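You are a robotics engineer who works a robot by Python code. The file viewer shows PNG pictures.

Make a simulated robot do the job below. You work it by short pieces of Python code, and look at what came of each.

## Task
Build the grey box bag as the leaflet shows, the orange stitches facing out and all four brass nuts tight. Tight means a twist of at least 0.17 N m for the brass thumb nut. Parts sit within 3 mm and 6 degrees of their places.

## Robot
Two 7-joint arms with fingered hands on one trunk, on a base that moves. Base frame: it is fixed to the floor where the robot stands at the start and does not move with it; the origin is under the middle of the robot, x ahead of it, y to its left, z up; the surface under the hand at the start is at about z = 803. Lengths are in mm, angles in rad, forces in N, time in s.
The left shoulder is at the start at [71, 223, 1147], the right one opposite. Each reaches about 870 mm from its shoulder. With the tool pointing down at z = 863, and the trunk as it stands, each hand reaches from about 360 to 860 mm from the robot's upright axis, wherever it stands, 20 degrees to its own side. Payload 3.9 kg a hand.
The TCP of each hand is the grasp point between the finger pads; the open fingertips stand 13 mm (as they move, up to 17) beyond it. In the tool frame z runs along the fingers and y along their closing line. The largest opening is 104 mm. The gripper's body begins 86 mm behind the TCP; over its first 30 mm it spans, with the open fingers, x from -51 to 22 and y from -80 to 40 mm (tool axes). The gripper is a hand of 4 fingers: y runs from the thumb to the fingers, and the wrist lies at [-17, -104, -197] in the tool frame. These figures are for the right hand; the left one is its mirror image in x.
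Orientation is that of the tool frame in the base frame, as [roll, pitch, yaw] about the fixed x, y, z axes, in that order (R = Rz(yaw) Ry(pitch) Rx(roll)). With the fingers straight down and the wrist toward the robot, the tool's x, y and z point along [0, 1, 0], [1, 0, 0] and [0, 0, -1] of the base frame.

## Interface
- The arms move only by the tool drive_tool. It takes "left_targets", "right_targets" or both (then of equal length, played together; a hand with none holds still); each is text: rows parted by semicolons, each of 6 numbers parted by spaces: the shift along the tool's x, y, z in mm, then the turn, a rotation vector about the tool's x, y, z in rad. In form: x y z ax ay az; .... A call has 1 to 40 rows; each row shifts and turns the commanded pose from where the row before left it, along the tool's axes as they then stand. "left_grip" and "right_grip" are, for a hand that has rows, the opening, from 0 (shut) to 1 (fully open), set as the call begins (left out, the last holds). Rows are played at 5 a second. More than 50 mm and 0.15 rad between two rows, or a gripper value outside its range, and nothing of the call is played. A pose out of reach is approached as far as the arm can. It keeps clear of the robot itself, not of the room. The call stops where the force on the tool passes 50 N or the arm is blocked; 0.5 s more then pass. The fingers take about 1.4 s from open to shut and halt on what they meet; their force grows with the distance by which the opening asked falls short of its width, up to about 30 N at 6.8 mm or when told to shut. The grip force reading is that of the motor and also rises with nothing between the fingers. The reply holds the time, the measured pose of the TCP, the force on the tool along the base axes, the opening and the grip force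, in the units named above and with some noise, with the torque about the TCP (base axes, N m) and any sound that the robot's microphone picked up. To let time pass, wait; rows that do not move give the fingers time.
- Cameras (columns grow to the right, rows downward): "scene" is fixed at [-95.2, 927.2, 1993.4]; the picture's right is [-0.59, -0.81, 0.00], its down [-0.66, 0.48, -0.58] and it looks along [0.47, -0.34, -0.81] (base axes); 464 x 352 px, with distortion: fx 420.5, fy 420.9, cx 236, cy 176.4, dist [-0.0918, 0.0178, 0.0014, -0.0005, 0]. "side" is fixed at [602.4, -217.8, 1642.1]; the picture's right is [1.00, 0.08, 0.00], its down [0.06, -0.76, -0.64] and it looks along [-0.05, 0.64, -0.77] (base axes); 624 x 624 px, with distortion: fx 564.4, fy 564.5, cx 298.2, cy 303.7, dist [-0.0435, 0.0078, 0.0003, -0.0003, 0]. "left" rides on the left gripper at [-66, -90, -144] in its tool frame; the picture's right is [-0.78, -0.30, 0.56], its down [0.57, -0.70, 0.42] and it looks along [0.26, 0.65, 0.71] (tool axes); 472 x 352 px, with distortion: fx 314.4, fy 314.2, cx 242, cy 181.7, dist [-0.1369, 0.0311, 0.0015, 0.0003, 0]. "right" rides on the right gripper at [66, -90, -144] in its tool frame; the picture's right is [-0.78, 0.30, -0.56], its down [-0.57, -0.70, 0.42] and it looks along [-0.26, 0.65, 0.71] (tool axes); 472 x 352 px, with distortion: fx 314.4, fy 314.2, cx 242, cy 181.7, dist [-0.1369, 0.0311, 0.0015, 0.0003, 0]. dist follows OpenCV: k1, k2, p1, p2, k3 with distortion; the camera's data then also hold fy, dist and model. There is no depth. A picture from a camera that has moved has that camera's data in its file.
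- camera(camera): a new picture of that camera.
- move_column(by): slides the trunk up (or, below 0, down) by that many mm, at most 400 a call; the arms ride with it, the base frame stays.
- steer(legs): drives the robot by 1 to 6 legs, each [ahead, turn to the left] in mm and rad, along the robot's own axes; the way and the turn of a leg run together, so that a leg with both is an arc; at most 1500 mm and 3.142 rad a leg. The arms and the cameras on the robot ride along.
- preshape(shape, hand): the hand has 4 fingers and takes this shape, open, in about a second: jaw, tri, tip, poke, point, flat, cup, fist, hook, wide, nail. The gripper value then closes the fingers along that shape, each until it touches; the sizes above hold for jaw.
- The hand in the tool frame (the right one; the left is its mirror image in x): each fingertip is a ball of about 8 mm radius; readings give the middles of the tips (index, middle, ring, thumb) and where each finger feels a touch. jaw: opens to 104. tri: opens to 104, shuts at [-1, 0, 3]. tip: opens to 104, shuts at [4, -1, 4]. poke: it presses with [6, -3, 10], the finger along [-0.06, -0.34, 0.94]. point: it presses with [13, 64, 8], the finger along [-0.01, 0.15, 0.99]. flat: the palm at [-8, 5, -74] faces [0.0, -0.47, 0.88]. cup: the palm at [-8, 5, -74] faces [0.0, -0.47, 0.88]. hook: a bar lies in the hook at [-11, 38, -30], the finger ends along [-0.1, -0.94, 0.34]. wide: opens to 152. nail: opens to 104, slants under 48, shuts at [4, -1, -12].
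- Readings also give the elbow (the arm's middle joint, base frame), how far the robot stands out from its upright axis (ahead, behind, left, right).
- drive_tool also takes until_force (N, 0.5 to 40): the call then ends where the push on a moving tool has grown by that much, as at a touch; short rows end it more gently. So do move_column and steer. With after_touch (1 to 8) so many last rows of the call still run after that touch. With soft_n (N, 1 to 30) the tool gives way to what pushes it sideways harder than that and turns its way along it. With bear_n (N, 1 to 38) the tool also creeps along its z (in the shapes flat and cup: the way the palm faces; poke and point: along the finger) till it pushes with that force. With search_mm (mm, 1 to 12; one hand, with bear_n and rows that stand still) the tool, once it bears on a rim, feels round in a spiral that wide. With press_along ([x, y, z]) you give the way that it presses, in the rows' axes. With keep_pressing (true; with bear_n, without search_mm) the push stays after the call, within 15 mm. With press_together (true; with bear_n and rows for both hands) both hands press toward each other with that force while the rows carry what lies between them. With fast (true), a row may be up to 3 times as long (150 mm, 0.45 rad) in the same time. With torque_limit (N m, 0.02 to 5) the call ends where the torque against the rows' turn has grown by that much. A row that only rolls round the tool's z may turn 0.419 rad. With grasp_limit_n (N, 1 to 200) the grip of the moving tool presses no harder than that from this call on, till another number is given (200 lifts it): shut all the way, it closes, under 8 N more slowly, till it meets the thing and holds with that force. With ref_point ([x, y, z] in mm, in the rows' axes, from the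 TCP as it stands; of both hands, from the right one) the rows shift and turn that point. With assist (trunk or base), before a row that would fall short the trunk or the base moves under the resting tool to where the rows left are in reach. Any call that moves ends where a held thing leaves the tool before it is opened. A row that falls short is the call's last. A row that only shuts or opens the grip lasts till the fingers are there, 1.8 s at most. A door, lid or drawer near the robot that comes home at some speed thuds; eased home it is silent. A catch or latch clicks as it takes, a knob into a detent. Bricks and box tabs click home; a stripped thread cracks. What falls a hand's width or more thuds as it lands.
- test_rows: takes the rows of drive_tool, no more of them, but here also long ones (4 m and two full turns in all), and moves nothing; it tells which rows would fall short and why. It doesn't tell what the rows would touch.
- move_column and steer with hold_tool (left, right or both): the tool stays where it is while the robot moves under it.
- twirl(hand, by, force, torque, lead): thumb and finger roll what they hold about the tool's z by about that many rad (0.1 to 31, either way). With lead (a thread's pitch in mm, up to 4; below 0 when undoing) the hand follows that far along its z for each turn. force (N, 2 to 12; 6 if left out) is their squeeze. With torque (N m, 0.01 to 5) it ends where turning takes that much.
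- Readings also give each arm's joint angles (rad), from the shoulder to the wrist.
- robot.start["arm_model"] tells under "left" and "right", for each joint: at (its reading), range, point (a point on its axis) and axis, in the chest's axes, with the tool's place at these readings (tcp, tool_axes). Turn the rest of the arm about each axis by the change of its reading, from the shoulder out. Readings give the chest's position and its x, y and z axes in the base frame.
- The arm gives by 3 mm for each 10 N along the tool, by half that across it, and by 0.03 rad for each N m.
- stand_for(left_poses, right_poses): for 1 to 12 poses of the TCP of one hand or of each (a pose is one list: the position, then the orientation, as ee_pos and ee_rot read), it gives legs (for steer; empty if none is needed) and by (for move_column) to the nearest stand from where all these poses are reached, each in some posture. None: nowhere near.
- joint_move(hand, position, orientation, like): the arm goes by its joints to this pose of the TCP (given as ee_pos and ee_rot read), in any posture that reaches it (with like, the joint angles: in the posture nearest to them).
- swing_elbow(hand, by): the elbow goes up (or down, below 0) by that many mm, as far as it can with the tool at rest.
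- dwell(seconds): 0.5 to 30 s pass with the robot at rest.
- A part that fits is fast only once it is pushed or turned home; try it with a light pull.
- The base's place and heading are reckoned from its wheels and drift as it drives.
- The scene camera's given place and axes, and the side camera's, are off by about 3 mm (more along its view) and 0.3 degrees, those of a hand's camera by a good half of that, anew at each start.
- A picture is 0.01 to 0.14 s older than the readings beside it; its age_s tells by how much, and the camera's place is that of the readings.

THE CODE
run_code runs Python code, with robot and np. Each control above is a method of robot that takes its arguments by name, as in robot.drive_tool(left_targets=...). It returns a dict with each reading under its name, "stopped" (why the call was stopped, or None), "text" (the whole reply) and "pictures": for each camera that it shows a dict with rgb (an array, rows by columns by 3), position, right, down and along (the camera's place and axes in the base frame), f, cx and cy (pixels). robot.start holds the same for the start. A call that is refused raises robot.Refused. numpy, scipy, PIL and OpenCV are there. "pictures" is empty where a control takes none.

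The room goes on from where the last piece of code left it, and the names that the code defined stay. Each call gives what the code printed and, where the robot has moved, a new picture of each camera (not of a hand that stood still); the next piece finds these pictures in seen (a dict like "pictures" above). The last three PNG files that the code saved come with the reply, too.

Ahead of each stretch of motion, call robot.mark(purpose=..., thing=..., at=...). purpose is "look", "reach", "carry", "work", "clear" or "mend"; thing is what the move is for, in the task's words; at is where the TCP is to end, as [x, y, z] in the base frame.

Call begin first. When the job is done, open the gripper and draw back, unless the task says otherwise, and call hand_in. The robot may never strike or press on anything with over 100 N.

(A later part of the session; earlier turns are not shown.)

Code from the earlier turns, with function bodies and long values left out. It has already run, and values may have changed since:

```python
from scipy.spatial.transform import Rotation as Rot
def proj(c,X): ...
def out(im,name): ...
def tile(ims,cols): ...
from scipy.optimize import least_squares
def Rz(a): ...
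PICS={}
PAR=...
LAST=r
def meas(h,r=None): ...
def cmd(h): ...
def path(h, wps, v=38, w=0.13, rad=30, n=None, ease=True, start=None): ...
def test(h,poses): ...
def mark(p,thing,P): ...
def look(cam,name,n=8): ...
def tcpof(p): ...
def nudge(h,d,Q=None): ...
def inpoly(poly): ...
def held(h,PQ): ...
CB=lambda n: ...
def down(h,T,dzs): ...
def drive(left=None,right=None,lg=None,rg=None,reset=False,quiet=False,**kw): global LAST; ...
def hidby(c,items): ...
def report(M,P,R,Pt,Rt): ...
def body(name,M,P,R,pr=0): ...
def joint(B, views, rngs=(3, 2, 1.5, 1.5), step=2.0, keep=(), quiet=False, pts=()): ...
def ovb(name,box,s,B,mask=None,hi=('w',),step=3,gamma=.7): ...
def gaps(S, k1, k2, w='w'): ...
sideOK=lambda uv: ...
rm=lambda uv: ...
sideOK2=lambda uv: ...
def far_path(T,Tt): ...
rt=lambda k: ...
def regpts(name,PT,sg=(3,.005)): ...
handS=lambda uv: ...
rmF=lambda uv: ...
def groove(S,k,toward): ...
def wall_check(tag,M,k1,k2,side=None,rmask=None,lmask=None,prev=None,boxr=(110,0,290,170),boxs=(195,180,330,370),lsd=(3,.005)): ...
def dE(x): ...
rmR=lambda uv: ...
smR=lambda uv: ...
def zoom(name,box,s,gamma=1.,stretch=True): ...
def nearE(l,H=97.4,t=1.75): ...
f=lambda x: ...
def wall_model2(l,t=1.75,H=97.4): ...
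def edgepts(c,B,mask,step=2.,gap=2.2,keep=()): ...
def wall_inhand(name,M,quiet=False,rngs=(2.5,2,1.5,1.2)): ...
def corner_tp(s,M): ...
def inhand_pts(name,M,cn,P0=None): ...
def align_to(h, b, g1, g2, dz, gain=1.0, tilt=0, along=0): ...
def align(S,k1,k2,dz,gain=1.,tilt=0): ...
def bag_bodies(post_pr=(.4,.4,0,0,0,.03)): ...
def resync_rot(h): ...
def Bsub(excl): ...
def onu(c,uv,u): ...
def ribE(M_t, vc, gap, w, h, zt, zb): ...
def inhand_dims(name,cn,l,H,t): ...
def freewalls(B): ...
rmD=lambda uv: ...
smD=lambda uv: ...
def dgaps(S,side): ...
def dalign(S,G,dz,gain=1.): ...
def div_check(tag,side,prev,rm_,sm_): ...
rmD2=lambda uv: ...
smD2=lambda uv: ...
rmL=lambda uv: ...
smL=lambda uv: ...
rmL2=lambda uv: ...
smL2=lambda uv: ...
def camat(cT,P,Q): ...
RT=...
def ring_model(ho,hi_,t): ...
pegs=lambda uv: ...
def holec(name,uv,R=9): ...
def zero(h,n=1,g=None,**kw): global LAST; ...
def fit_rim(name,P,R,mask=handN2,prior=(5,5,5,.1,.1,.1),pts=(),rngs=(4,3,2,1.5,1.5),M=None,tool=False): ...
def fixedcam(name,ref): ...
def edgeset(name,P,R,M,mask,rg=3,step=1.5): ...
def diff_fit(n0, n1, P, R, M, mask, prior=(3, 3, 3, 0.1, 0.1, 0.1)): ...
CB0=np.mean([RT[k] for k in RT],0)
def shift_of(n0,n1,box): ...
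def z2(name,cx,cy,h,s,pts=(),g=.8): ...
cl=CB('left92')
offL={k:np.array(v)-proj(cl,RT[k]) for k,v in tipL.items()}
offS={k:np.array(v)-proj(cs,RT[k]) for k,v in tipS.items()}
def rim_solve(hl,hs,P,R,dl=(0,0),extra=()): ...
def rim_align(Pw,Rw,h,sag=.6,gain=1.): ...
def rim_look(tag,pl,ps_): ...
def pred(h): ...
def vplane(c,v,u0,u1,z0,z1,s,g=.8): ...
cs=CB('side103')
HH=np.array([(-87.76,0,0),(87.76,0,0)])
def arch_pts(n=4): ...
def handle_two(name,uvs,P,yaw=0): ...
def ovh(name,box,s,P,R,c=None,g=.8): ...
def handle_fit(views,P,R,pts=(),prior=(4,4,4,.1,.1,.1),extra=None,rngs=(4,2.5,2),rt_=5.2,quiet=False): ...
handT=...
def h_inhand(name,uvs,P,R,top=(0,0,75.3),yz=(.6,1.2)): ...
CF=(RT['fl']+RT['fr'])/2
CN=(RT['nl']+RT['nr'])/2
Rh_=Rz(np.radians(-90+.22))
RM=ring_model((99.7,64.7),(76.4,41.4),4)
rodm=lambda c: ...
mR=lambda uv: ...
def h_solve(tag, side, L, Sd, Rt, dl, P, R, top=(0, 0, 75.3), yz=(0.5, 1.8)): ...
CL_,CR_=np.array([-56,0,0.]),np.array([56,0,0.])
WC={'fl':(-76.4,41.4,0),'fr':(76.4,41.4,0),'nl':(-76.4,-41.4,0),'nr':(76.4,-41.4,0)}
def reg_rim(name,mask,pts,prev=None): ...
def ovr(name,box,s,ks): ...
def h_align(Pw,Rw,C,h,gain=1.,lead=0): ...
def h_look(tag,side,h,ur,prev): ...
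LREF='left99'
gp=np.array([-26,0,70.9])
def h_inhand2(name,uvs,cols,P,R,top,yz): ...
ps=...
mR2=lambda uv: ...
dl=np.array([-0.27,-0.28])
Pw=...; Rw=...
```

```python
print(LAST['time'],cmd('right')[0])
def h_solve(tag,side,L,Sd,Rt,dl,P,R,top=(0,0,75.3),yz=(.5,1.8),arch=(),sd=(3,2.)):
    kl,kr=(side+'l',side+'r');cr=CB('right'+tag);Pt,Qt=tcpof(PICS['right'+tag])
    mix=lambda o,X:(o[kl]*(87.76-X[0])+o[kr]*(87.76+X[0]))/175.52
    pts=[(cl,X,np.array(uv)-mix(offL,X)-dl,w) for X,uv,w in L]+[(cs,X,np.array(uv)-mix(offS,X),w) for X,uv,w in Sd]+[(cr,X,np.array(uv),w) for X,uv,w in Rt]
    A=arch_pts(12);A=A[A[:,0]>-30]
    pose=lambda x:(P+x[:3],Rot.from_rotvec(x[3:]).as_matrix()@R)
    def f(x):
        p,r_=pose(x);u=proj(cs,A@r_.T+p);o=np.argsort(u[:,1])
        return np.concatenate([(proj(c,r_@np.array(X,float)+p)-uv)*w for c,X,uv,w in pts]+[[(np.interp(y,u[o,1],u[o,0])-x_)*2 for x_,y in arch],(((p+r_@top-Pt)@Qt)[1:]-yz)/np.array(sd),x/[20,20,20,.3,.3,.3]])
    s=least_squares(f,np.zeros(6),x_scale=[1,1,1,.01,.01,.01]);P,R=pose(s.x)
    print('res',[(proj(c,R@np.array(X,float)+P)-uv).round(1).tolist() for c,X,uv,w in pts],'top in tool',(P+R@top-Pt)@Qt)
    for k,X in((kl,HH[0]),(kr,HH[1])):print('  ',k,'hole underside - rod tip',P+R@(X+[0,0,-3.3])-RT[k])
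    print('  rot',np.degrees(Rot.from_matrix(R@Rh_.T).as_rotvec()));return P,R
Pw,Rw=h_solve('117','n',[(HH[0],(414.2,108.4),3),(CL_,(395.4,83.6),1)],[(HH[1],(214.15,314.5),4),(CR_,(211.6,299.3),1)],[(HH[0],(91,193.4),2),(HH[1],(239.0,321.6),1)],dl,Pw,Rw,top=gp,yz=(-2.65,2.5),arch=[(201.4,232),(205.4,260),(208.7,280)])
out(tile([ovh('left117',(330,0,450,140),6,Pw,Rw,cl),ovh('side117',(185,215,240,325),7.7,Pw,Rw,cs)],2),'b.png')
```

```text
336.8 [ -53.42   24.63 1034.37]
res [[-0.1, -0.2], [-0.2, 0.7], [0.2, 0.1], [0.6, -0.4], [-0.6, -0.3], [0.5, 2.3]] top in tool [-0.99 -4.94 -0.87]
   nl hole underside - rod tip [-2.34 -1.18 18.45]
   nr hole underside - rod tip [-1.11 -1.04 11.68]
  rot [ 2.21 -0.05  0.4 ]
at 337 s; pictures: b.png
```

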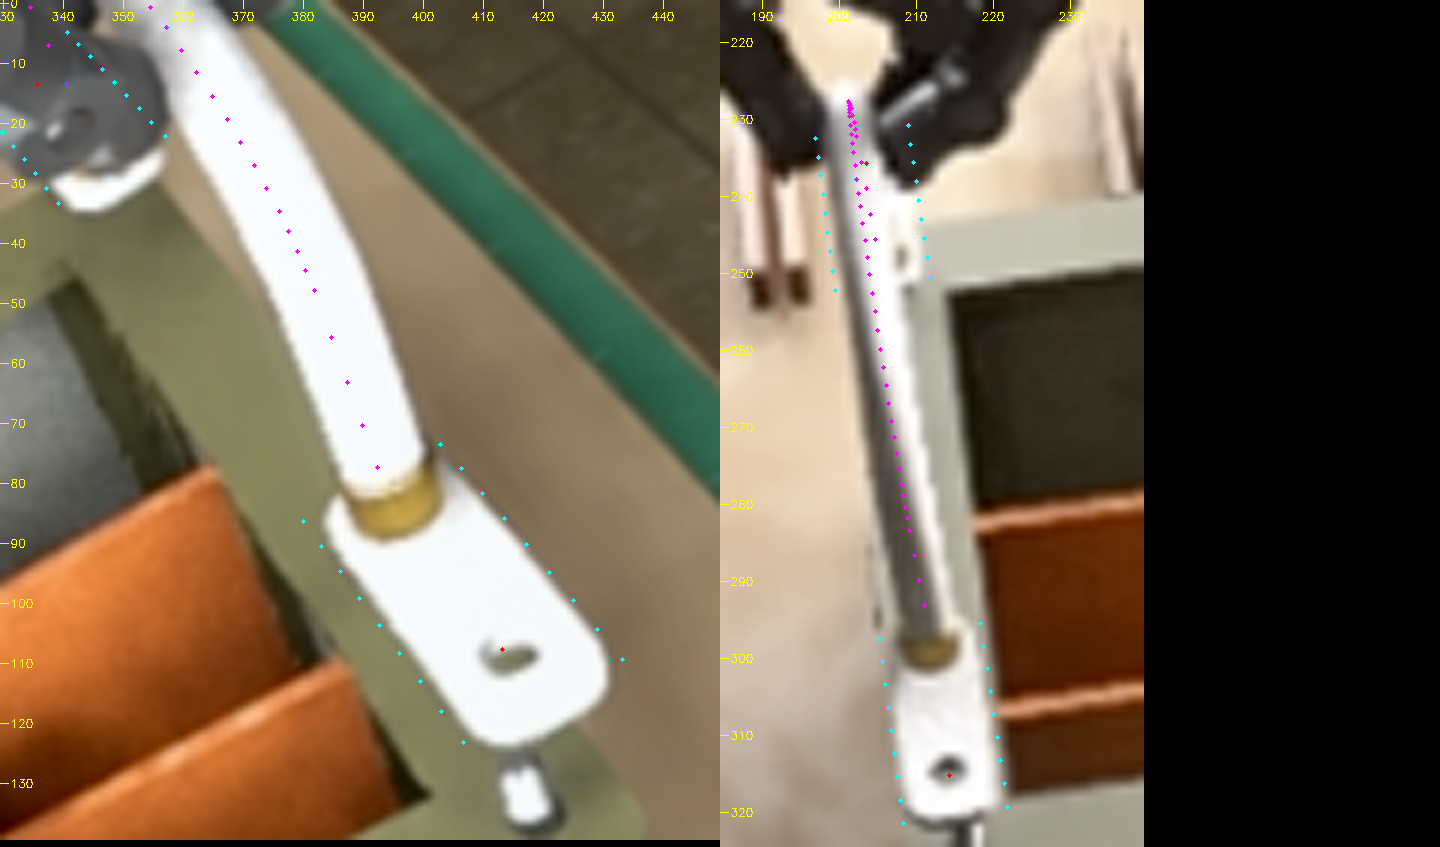

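```python
T=h_align(Pw,Rw,CN,3.8+.8,.95,lead=.3)
ps=path('right',[T],n=3,ease=False);test('right',ps)
r=drive(right=ps,until_force=2)
def h_look(tag,side,h,ur,prev,box=(20,90,280,352)):
    for cam in('right','side','left'):look(cam,cam+tag,12)
    dl=np.mean([shift_of(LREF,'left'+tag,b)[0] for b in((330,215,375,255),(425,170,462,212))],0);print('left shift',dl)
    C=CF if side=='f' else CN;W=lambda X:C+[0,0,3.3+h]+Rh_@X;kl,kr=side+'l',side+'r';PAR['n:right'+tag]=PAR['n:right'+prev].copy()
    pl=[proj(cl,W(X))+offL[k]+dl for X,k in((HH[0],kl),(CL_,kl),(CR_,kr),(HH[1],kr))];ps_=[proj(cs,W(X))+offS[k] for X,k in((HH[1],kr),(CR_,kr),(CL_,kl),(HH[0],kl))];print(np.round(pl,1).tolist(),np.round(ps_,1).tolist())
    out(tile([z2('left'+tag,int(p[0]),max(11,int(p[1])),11,16,[p]) for p in pl]+[z2('right'+tag,*ur[0],11,16)]+[z2('side'+tag,int(p[0]),int(p[1]),7,25,[p]) for p in ps_]+[z2('right'+tag,*ur[1],11,16)],5),'b.png')
    out(ovr('right'+tag,box,6,(kl,kr)),'a.png');return dl
dl=h_look('118','n',3.8,[(91,193),(239,321)],'117')
```

```text
shift [  1.73   1.24 -11.27] turn [-1.91  0.05 -0.4 ]
every row is in reach
right fingertips at the last pose, as now bent (base frame): [[396.0, 442.0, 1016.0], [401.0, 426.0, 1024.0], [389.0, 430.0, 1093.0], [376.0, 430.0, 1020.0]]
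R t 337.9 P [ -50.3   29.8 1021.2] ang [ -0.22 -21.45   2.27] dP [ 1.2  1.8 -1. ] dR [ 0.2  -0.05 -0.29] F [ 0.2 -0.3 -1.5] M [-0.02  0.03 -0.01] w 5.5 g 11.6 
   q [0.344, 0.019, -1.272, 1.648, -0.368, -1.859, 1.105] elb [-264. -233. 1160.] tips [[6.3, 8.6, 3.9], [-11.5, 8.0, 2.9], [-29.8, -4.4, -64.1], [0.3, -14.2, 2.6]]
   >> right_touch: [[8.4, 3.4, 3.6], [-10.9, 3.2, 3.7], -, [-0.4, -7.5, 2.4]]
   >> right joints allow a turn about the tool's z of: [0.175, -3.491]
left shift [-0.16 -0.31]
[[415.2, 121.8], [397.2, 96.9], [348.0, 32.5], [337.6, 19.4]] [[215.6, 317.1], [213.6, 301.9], [207.6, 253.3], [206.0, 240.8]]
at 338 s; pictures: scene, right, side, b.png, a.png
```

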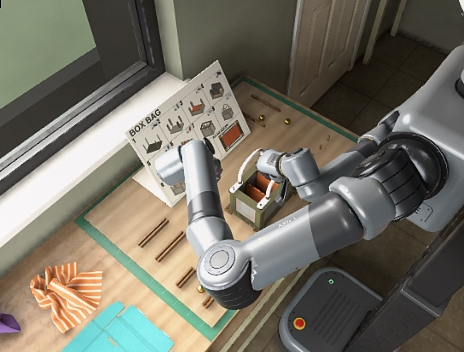

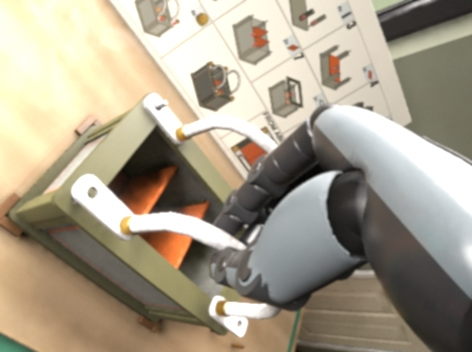

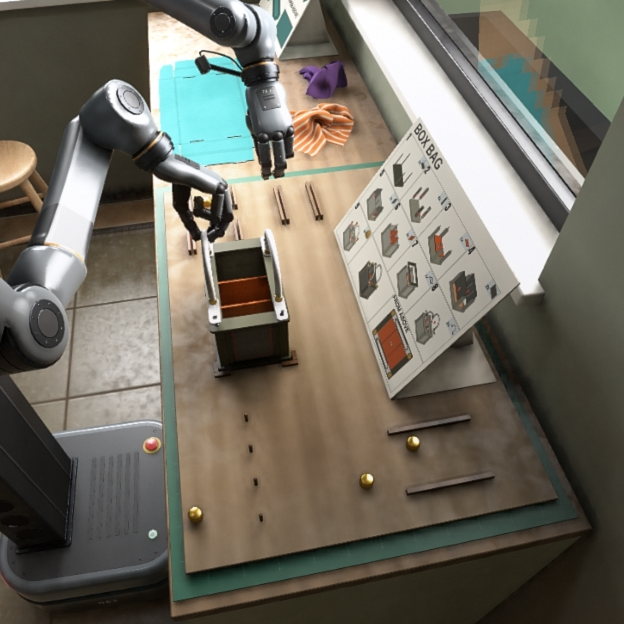

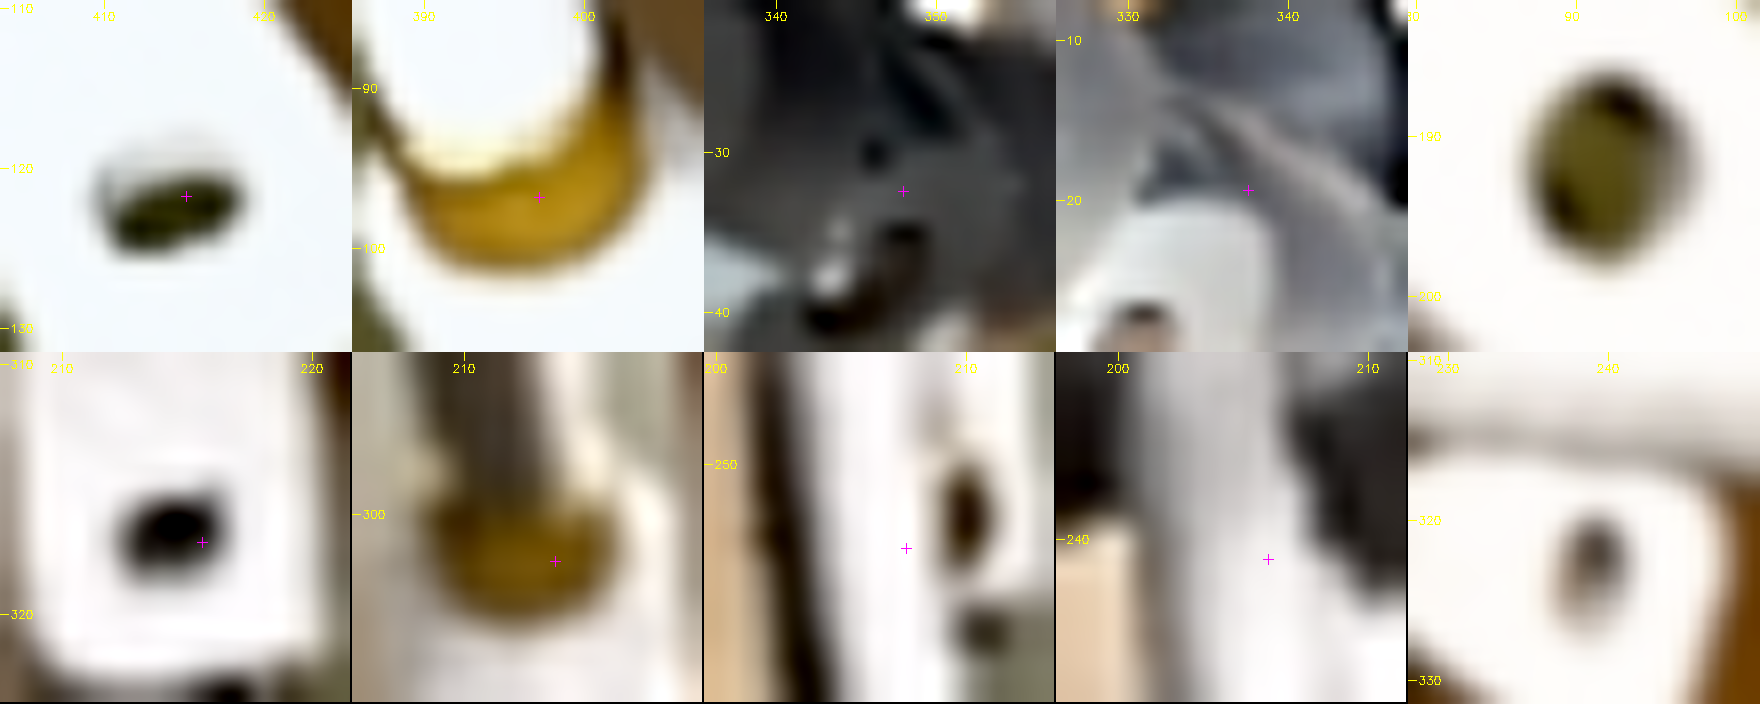

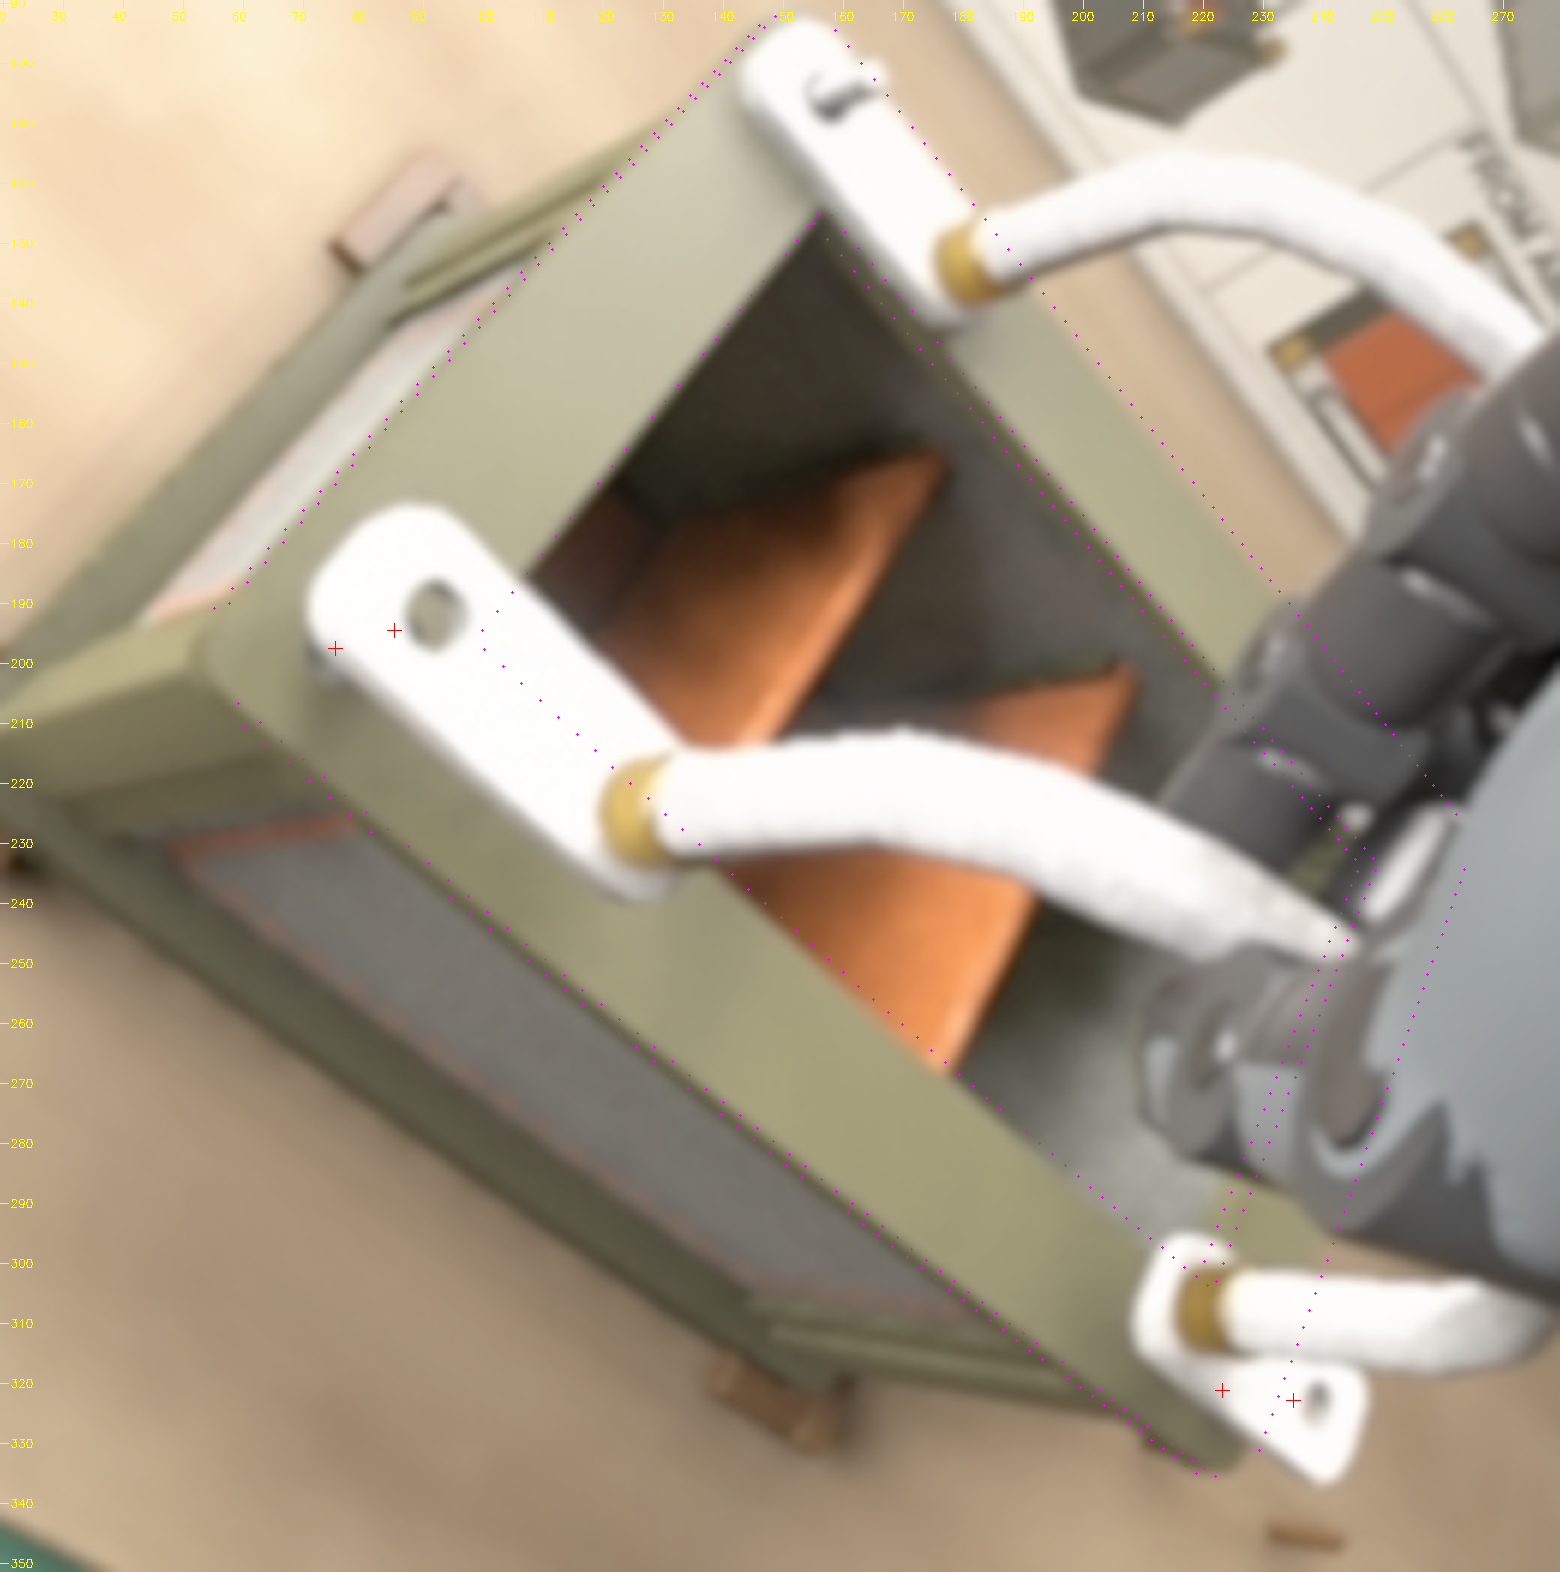

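```python
mR3=lambda uv:mR2(uv)&~inpoly([(135,100),(165,85),(195,130),(185,150),(168,148)])(uv)
S=reg_rim('right118',mR3,[(WC['fl'],(155.9,124.2))])
Pw,Rw=h_solve('118','n',[(HH[0],(414.0,121.7),3),(CL_,(396.0,95.9),1)],[(HH[1],(214.45,316.9),4),(CR_,(212.2,301.9),1)],[(HH[0],(92.2,191.9),2),(HH[1],(239.0,323.2),1)],dl,Pw+[1.7,1.2,-11],Rh_,top=gp,yz=(-4.9,0),sd=(1,2))
```

```text
regpts [ 1.17 -0.88  1.12 -0.01 -0.03 -0.01] [0.04 0.  ]
   right118 [ 1.23 -0.83  0.84 -0.02 -0.06  0.01] med 0.49 [('rim', 344, 0.49)]
res [[-0.1, -0.1], [0.4, 0.4], [0.0, 0.1], [0.7, -0.3], [-0.2, -0.1], [0.4, 0.6]] top in tool [-1.37 -4.91 -0.87]
   nl hole underside - rod tip [1.06 0.67 5.69]
   nr hole underside - rod tip [-1.69  0.69  3.7 ]
  rot [ 0.65 -0.18 -0.9 ]
at 338 s; pictures: none, as the robot has not moved
```

```python
T=h_align(Pw,Rw,CN,3.2+.8,1.,lead=.4)
mark('work','second handle',T[0]-[0,0,15])
r=drive(right=[T]+down('right',T,[1,2.5,4.5,7,9.5]),until_force=1.8)
dl=h_look('119','n',-6.3,[(91,193),(239,321)],'118')
```

```text
shift [ 0.32 -0.64 -1.49] turn [-0.25  0.18  0.9 ]
R t 339.5 P [ -50.4   30.1 1012.5] ang [  0.72 -22.14   2.42] dP [1.  2.3 1.4] dR [-0.24 -0.08 -0.22] F [ 1.3  0.2 -0.5] M [-0.01 -0.04  0.  ] w 5.6 g 11.3 
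   q [0.342, 0.021, -1.286, 1.621, -0.37, -1.834, 1.108] elb [-265. -231. 1159.] tips [[6.3, 8.6, 3.9], [-11.5, 8.0, 2.9], [-29.8, -4.4, -64.1], [0.3, -14.2, 2.6]]
   >> right_touch: [[8.2, 3.2, 2.8], [-10.8, 2.9, 3.1], -, [0.2, -8.0, 3.2]]
   >> right joints allow a turn about the tool's z of: [0.175, -3.316]
left shift [-0.13 -0.07]
[[417.1, 129.1], [399.6, 104.3], [351.0, 39.5], [340.7, 26.3]] [[216.3, 321.1], [214.4, 305.9], [208.3, 257.4], [206.7, 244.9]]
at 340 s; pictures: scene, right, side, b.png, a.png
```

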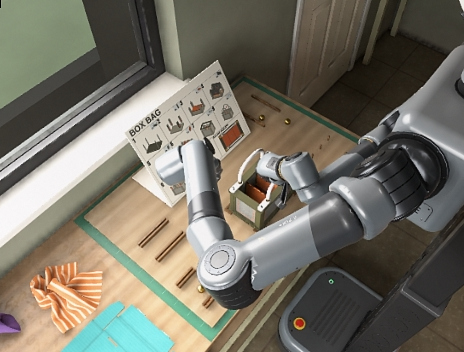

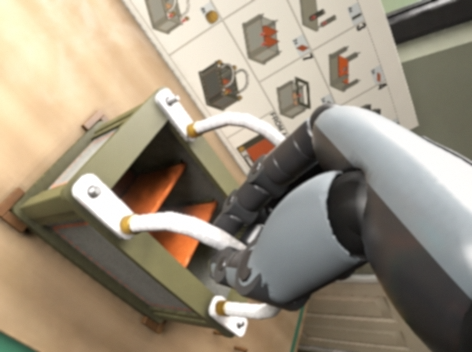

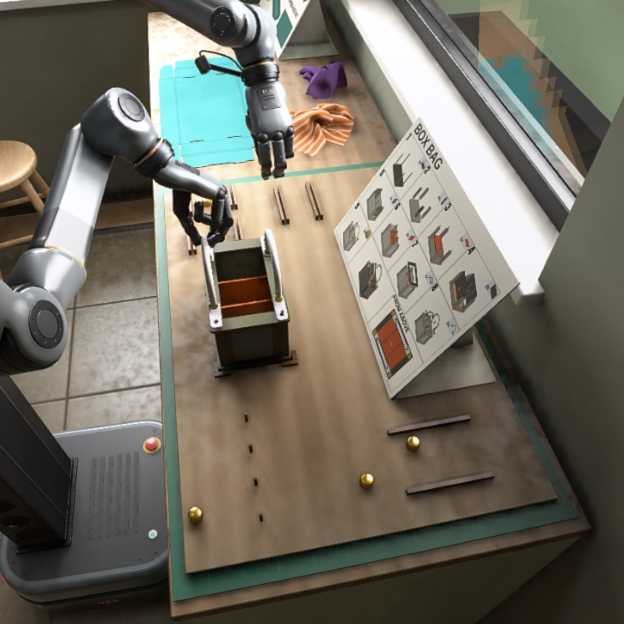

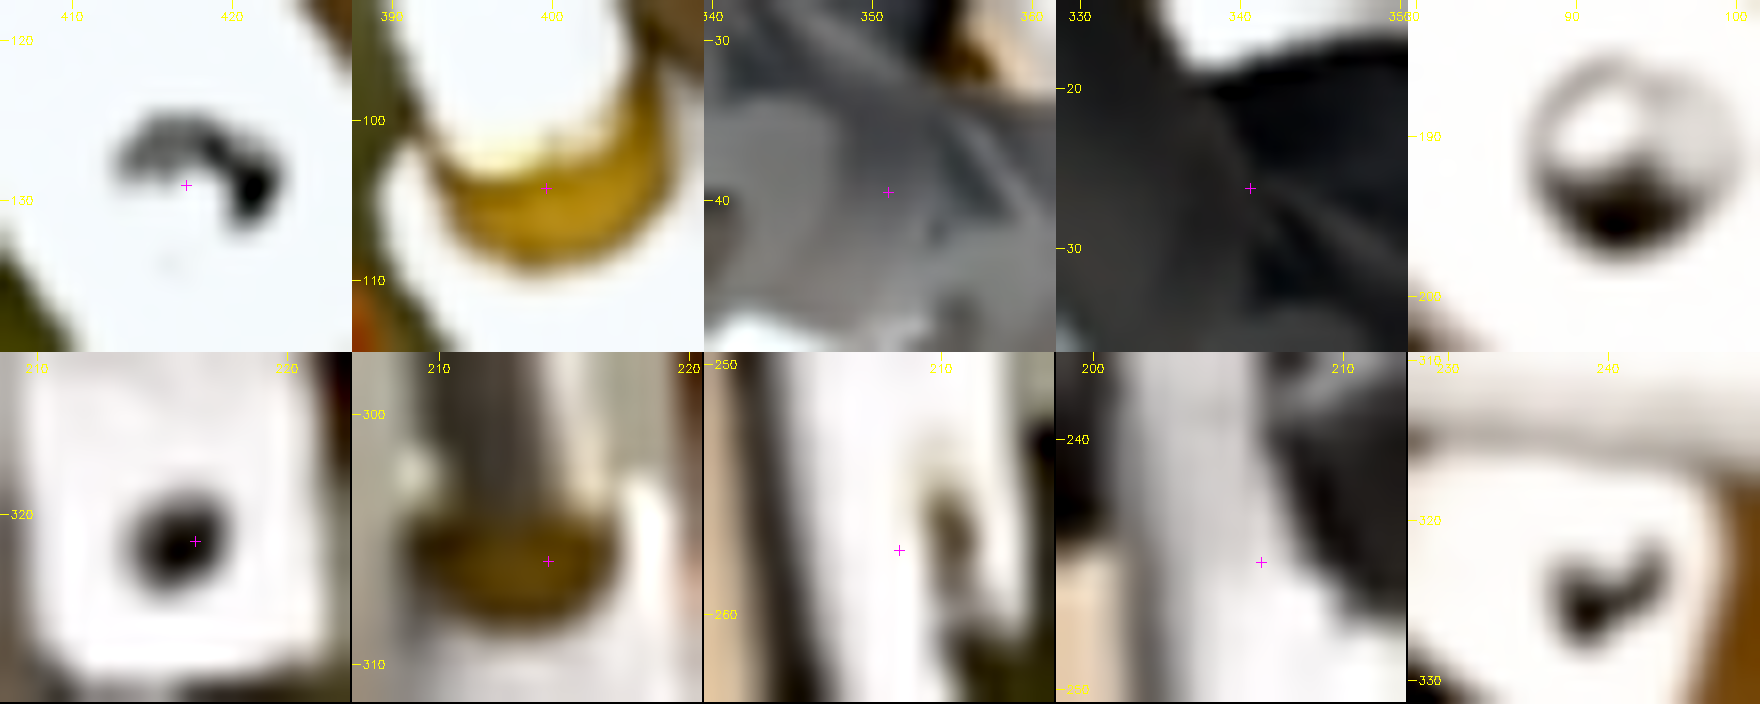

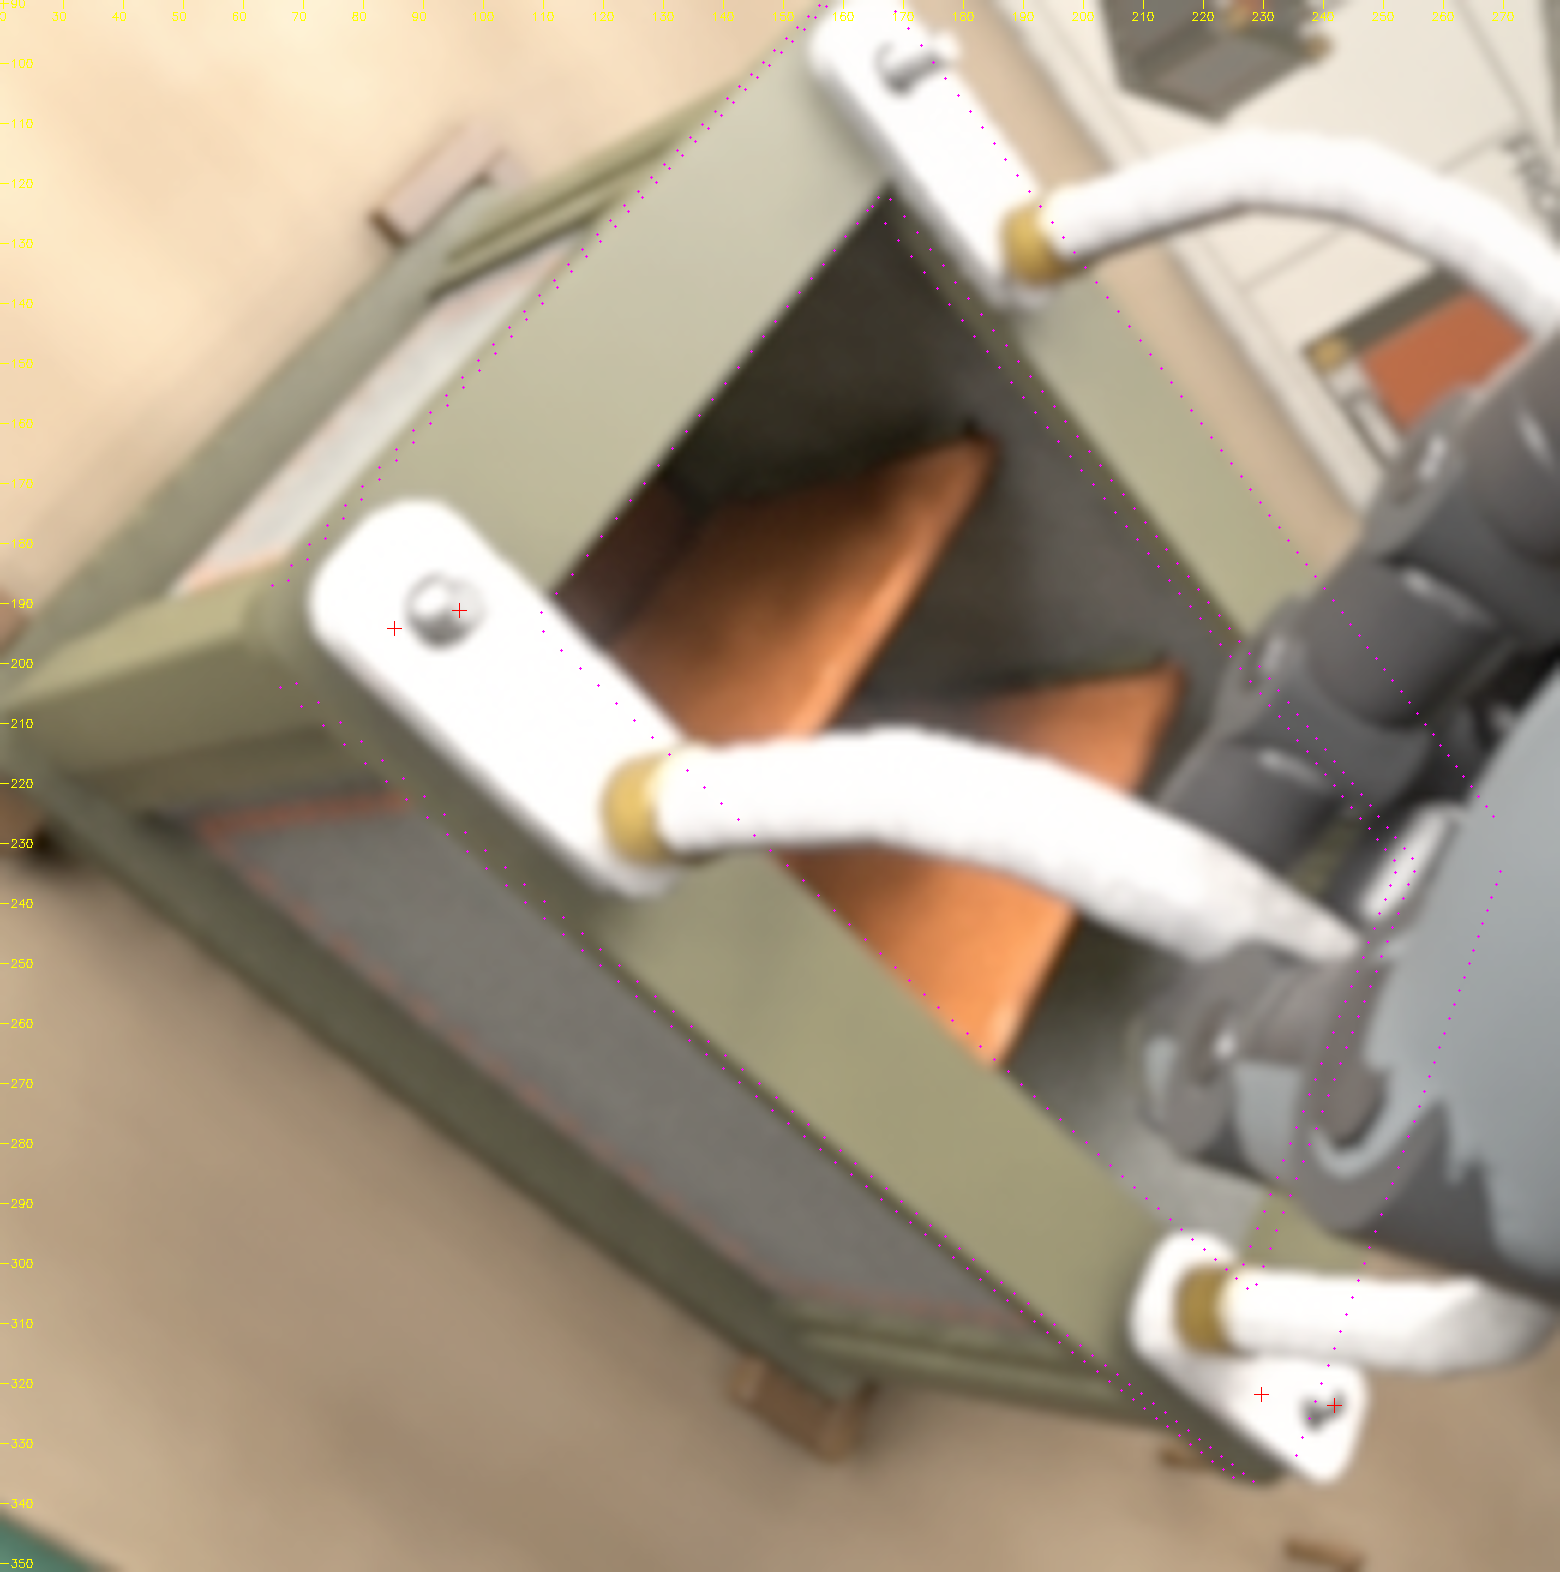

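```python
T=nudge('right',[0.5,-0.3,-2])
r=drive(right=[T]+down('right',T,[1.8,3.2,4.4,5.6,6.8]),until_force=3)
for cam in('right','side','left'):look(cam,cam+'120',8)
out(tile([zoom('left120',(330,0,450,160),5.5,.8),zoom('side120',(190,225,300,340),7.7,.8)],2),'b.png');out(zoom('right120',(20,80,280,352),4.5,.9),'a.png')
out(tile([zoom('right114',(125,155,175,205),11,.7),zoom('right104',(72,152,122,202),11,.7),zoom('right106',(86,125,136,175),11,.7),zoom('left83',(285,302,335,352),11,.7),zoom('left91',(245,20,277,52),17,.7),zoom('left86',(262,62,294,94),17,.7)],3),'c.png')
```

```text
R t 341.1 P [ -49.2   30.9 1005.4] ang [  0.75 -22.08   2.37] dP [1.8 3.4 0. ] dR [-0.18 -0.13 -0.2 ] F [ 0.1 -0.2 -0.3] M [ 0.03 -0.02  0.02] w 5.6 g 11.9 
   q [0.34, 0.021, -1.288, 1.604, -0.37, -1.819, 1.115] elb [-265. -234. 1160.] tips [[6.3, 8.6, 3.9], [-11.5, 8.0, 2.9], [-29.8, -4.4, -64.1], [0.3, -14.2, 2.6]]
   >> right_touch: [[9.1, 3.3, 3.3], [-11.3, 2.6, 2.5], -, [0.4, -7.9, 2.4]]
   >> right joints allow a turn about the tool's z of: [0.175, -3.142]
   >> stopped in row 5 (right hand): the force on the tool changed by as much as was asked; the commanded pose now lies on the row's line, as far along as the tool got
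at 341 s; pictures: scene, right, side, b.png, a.png, c.png
```

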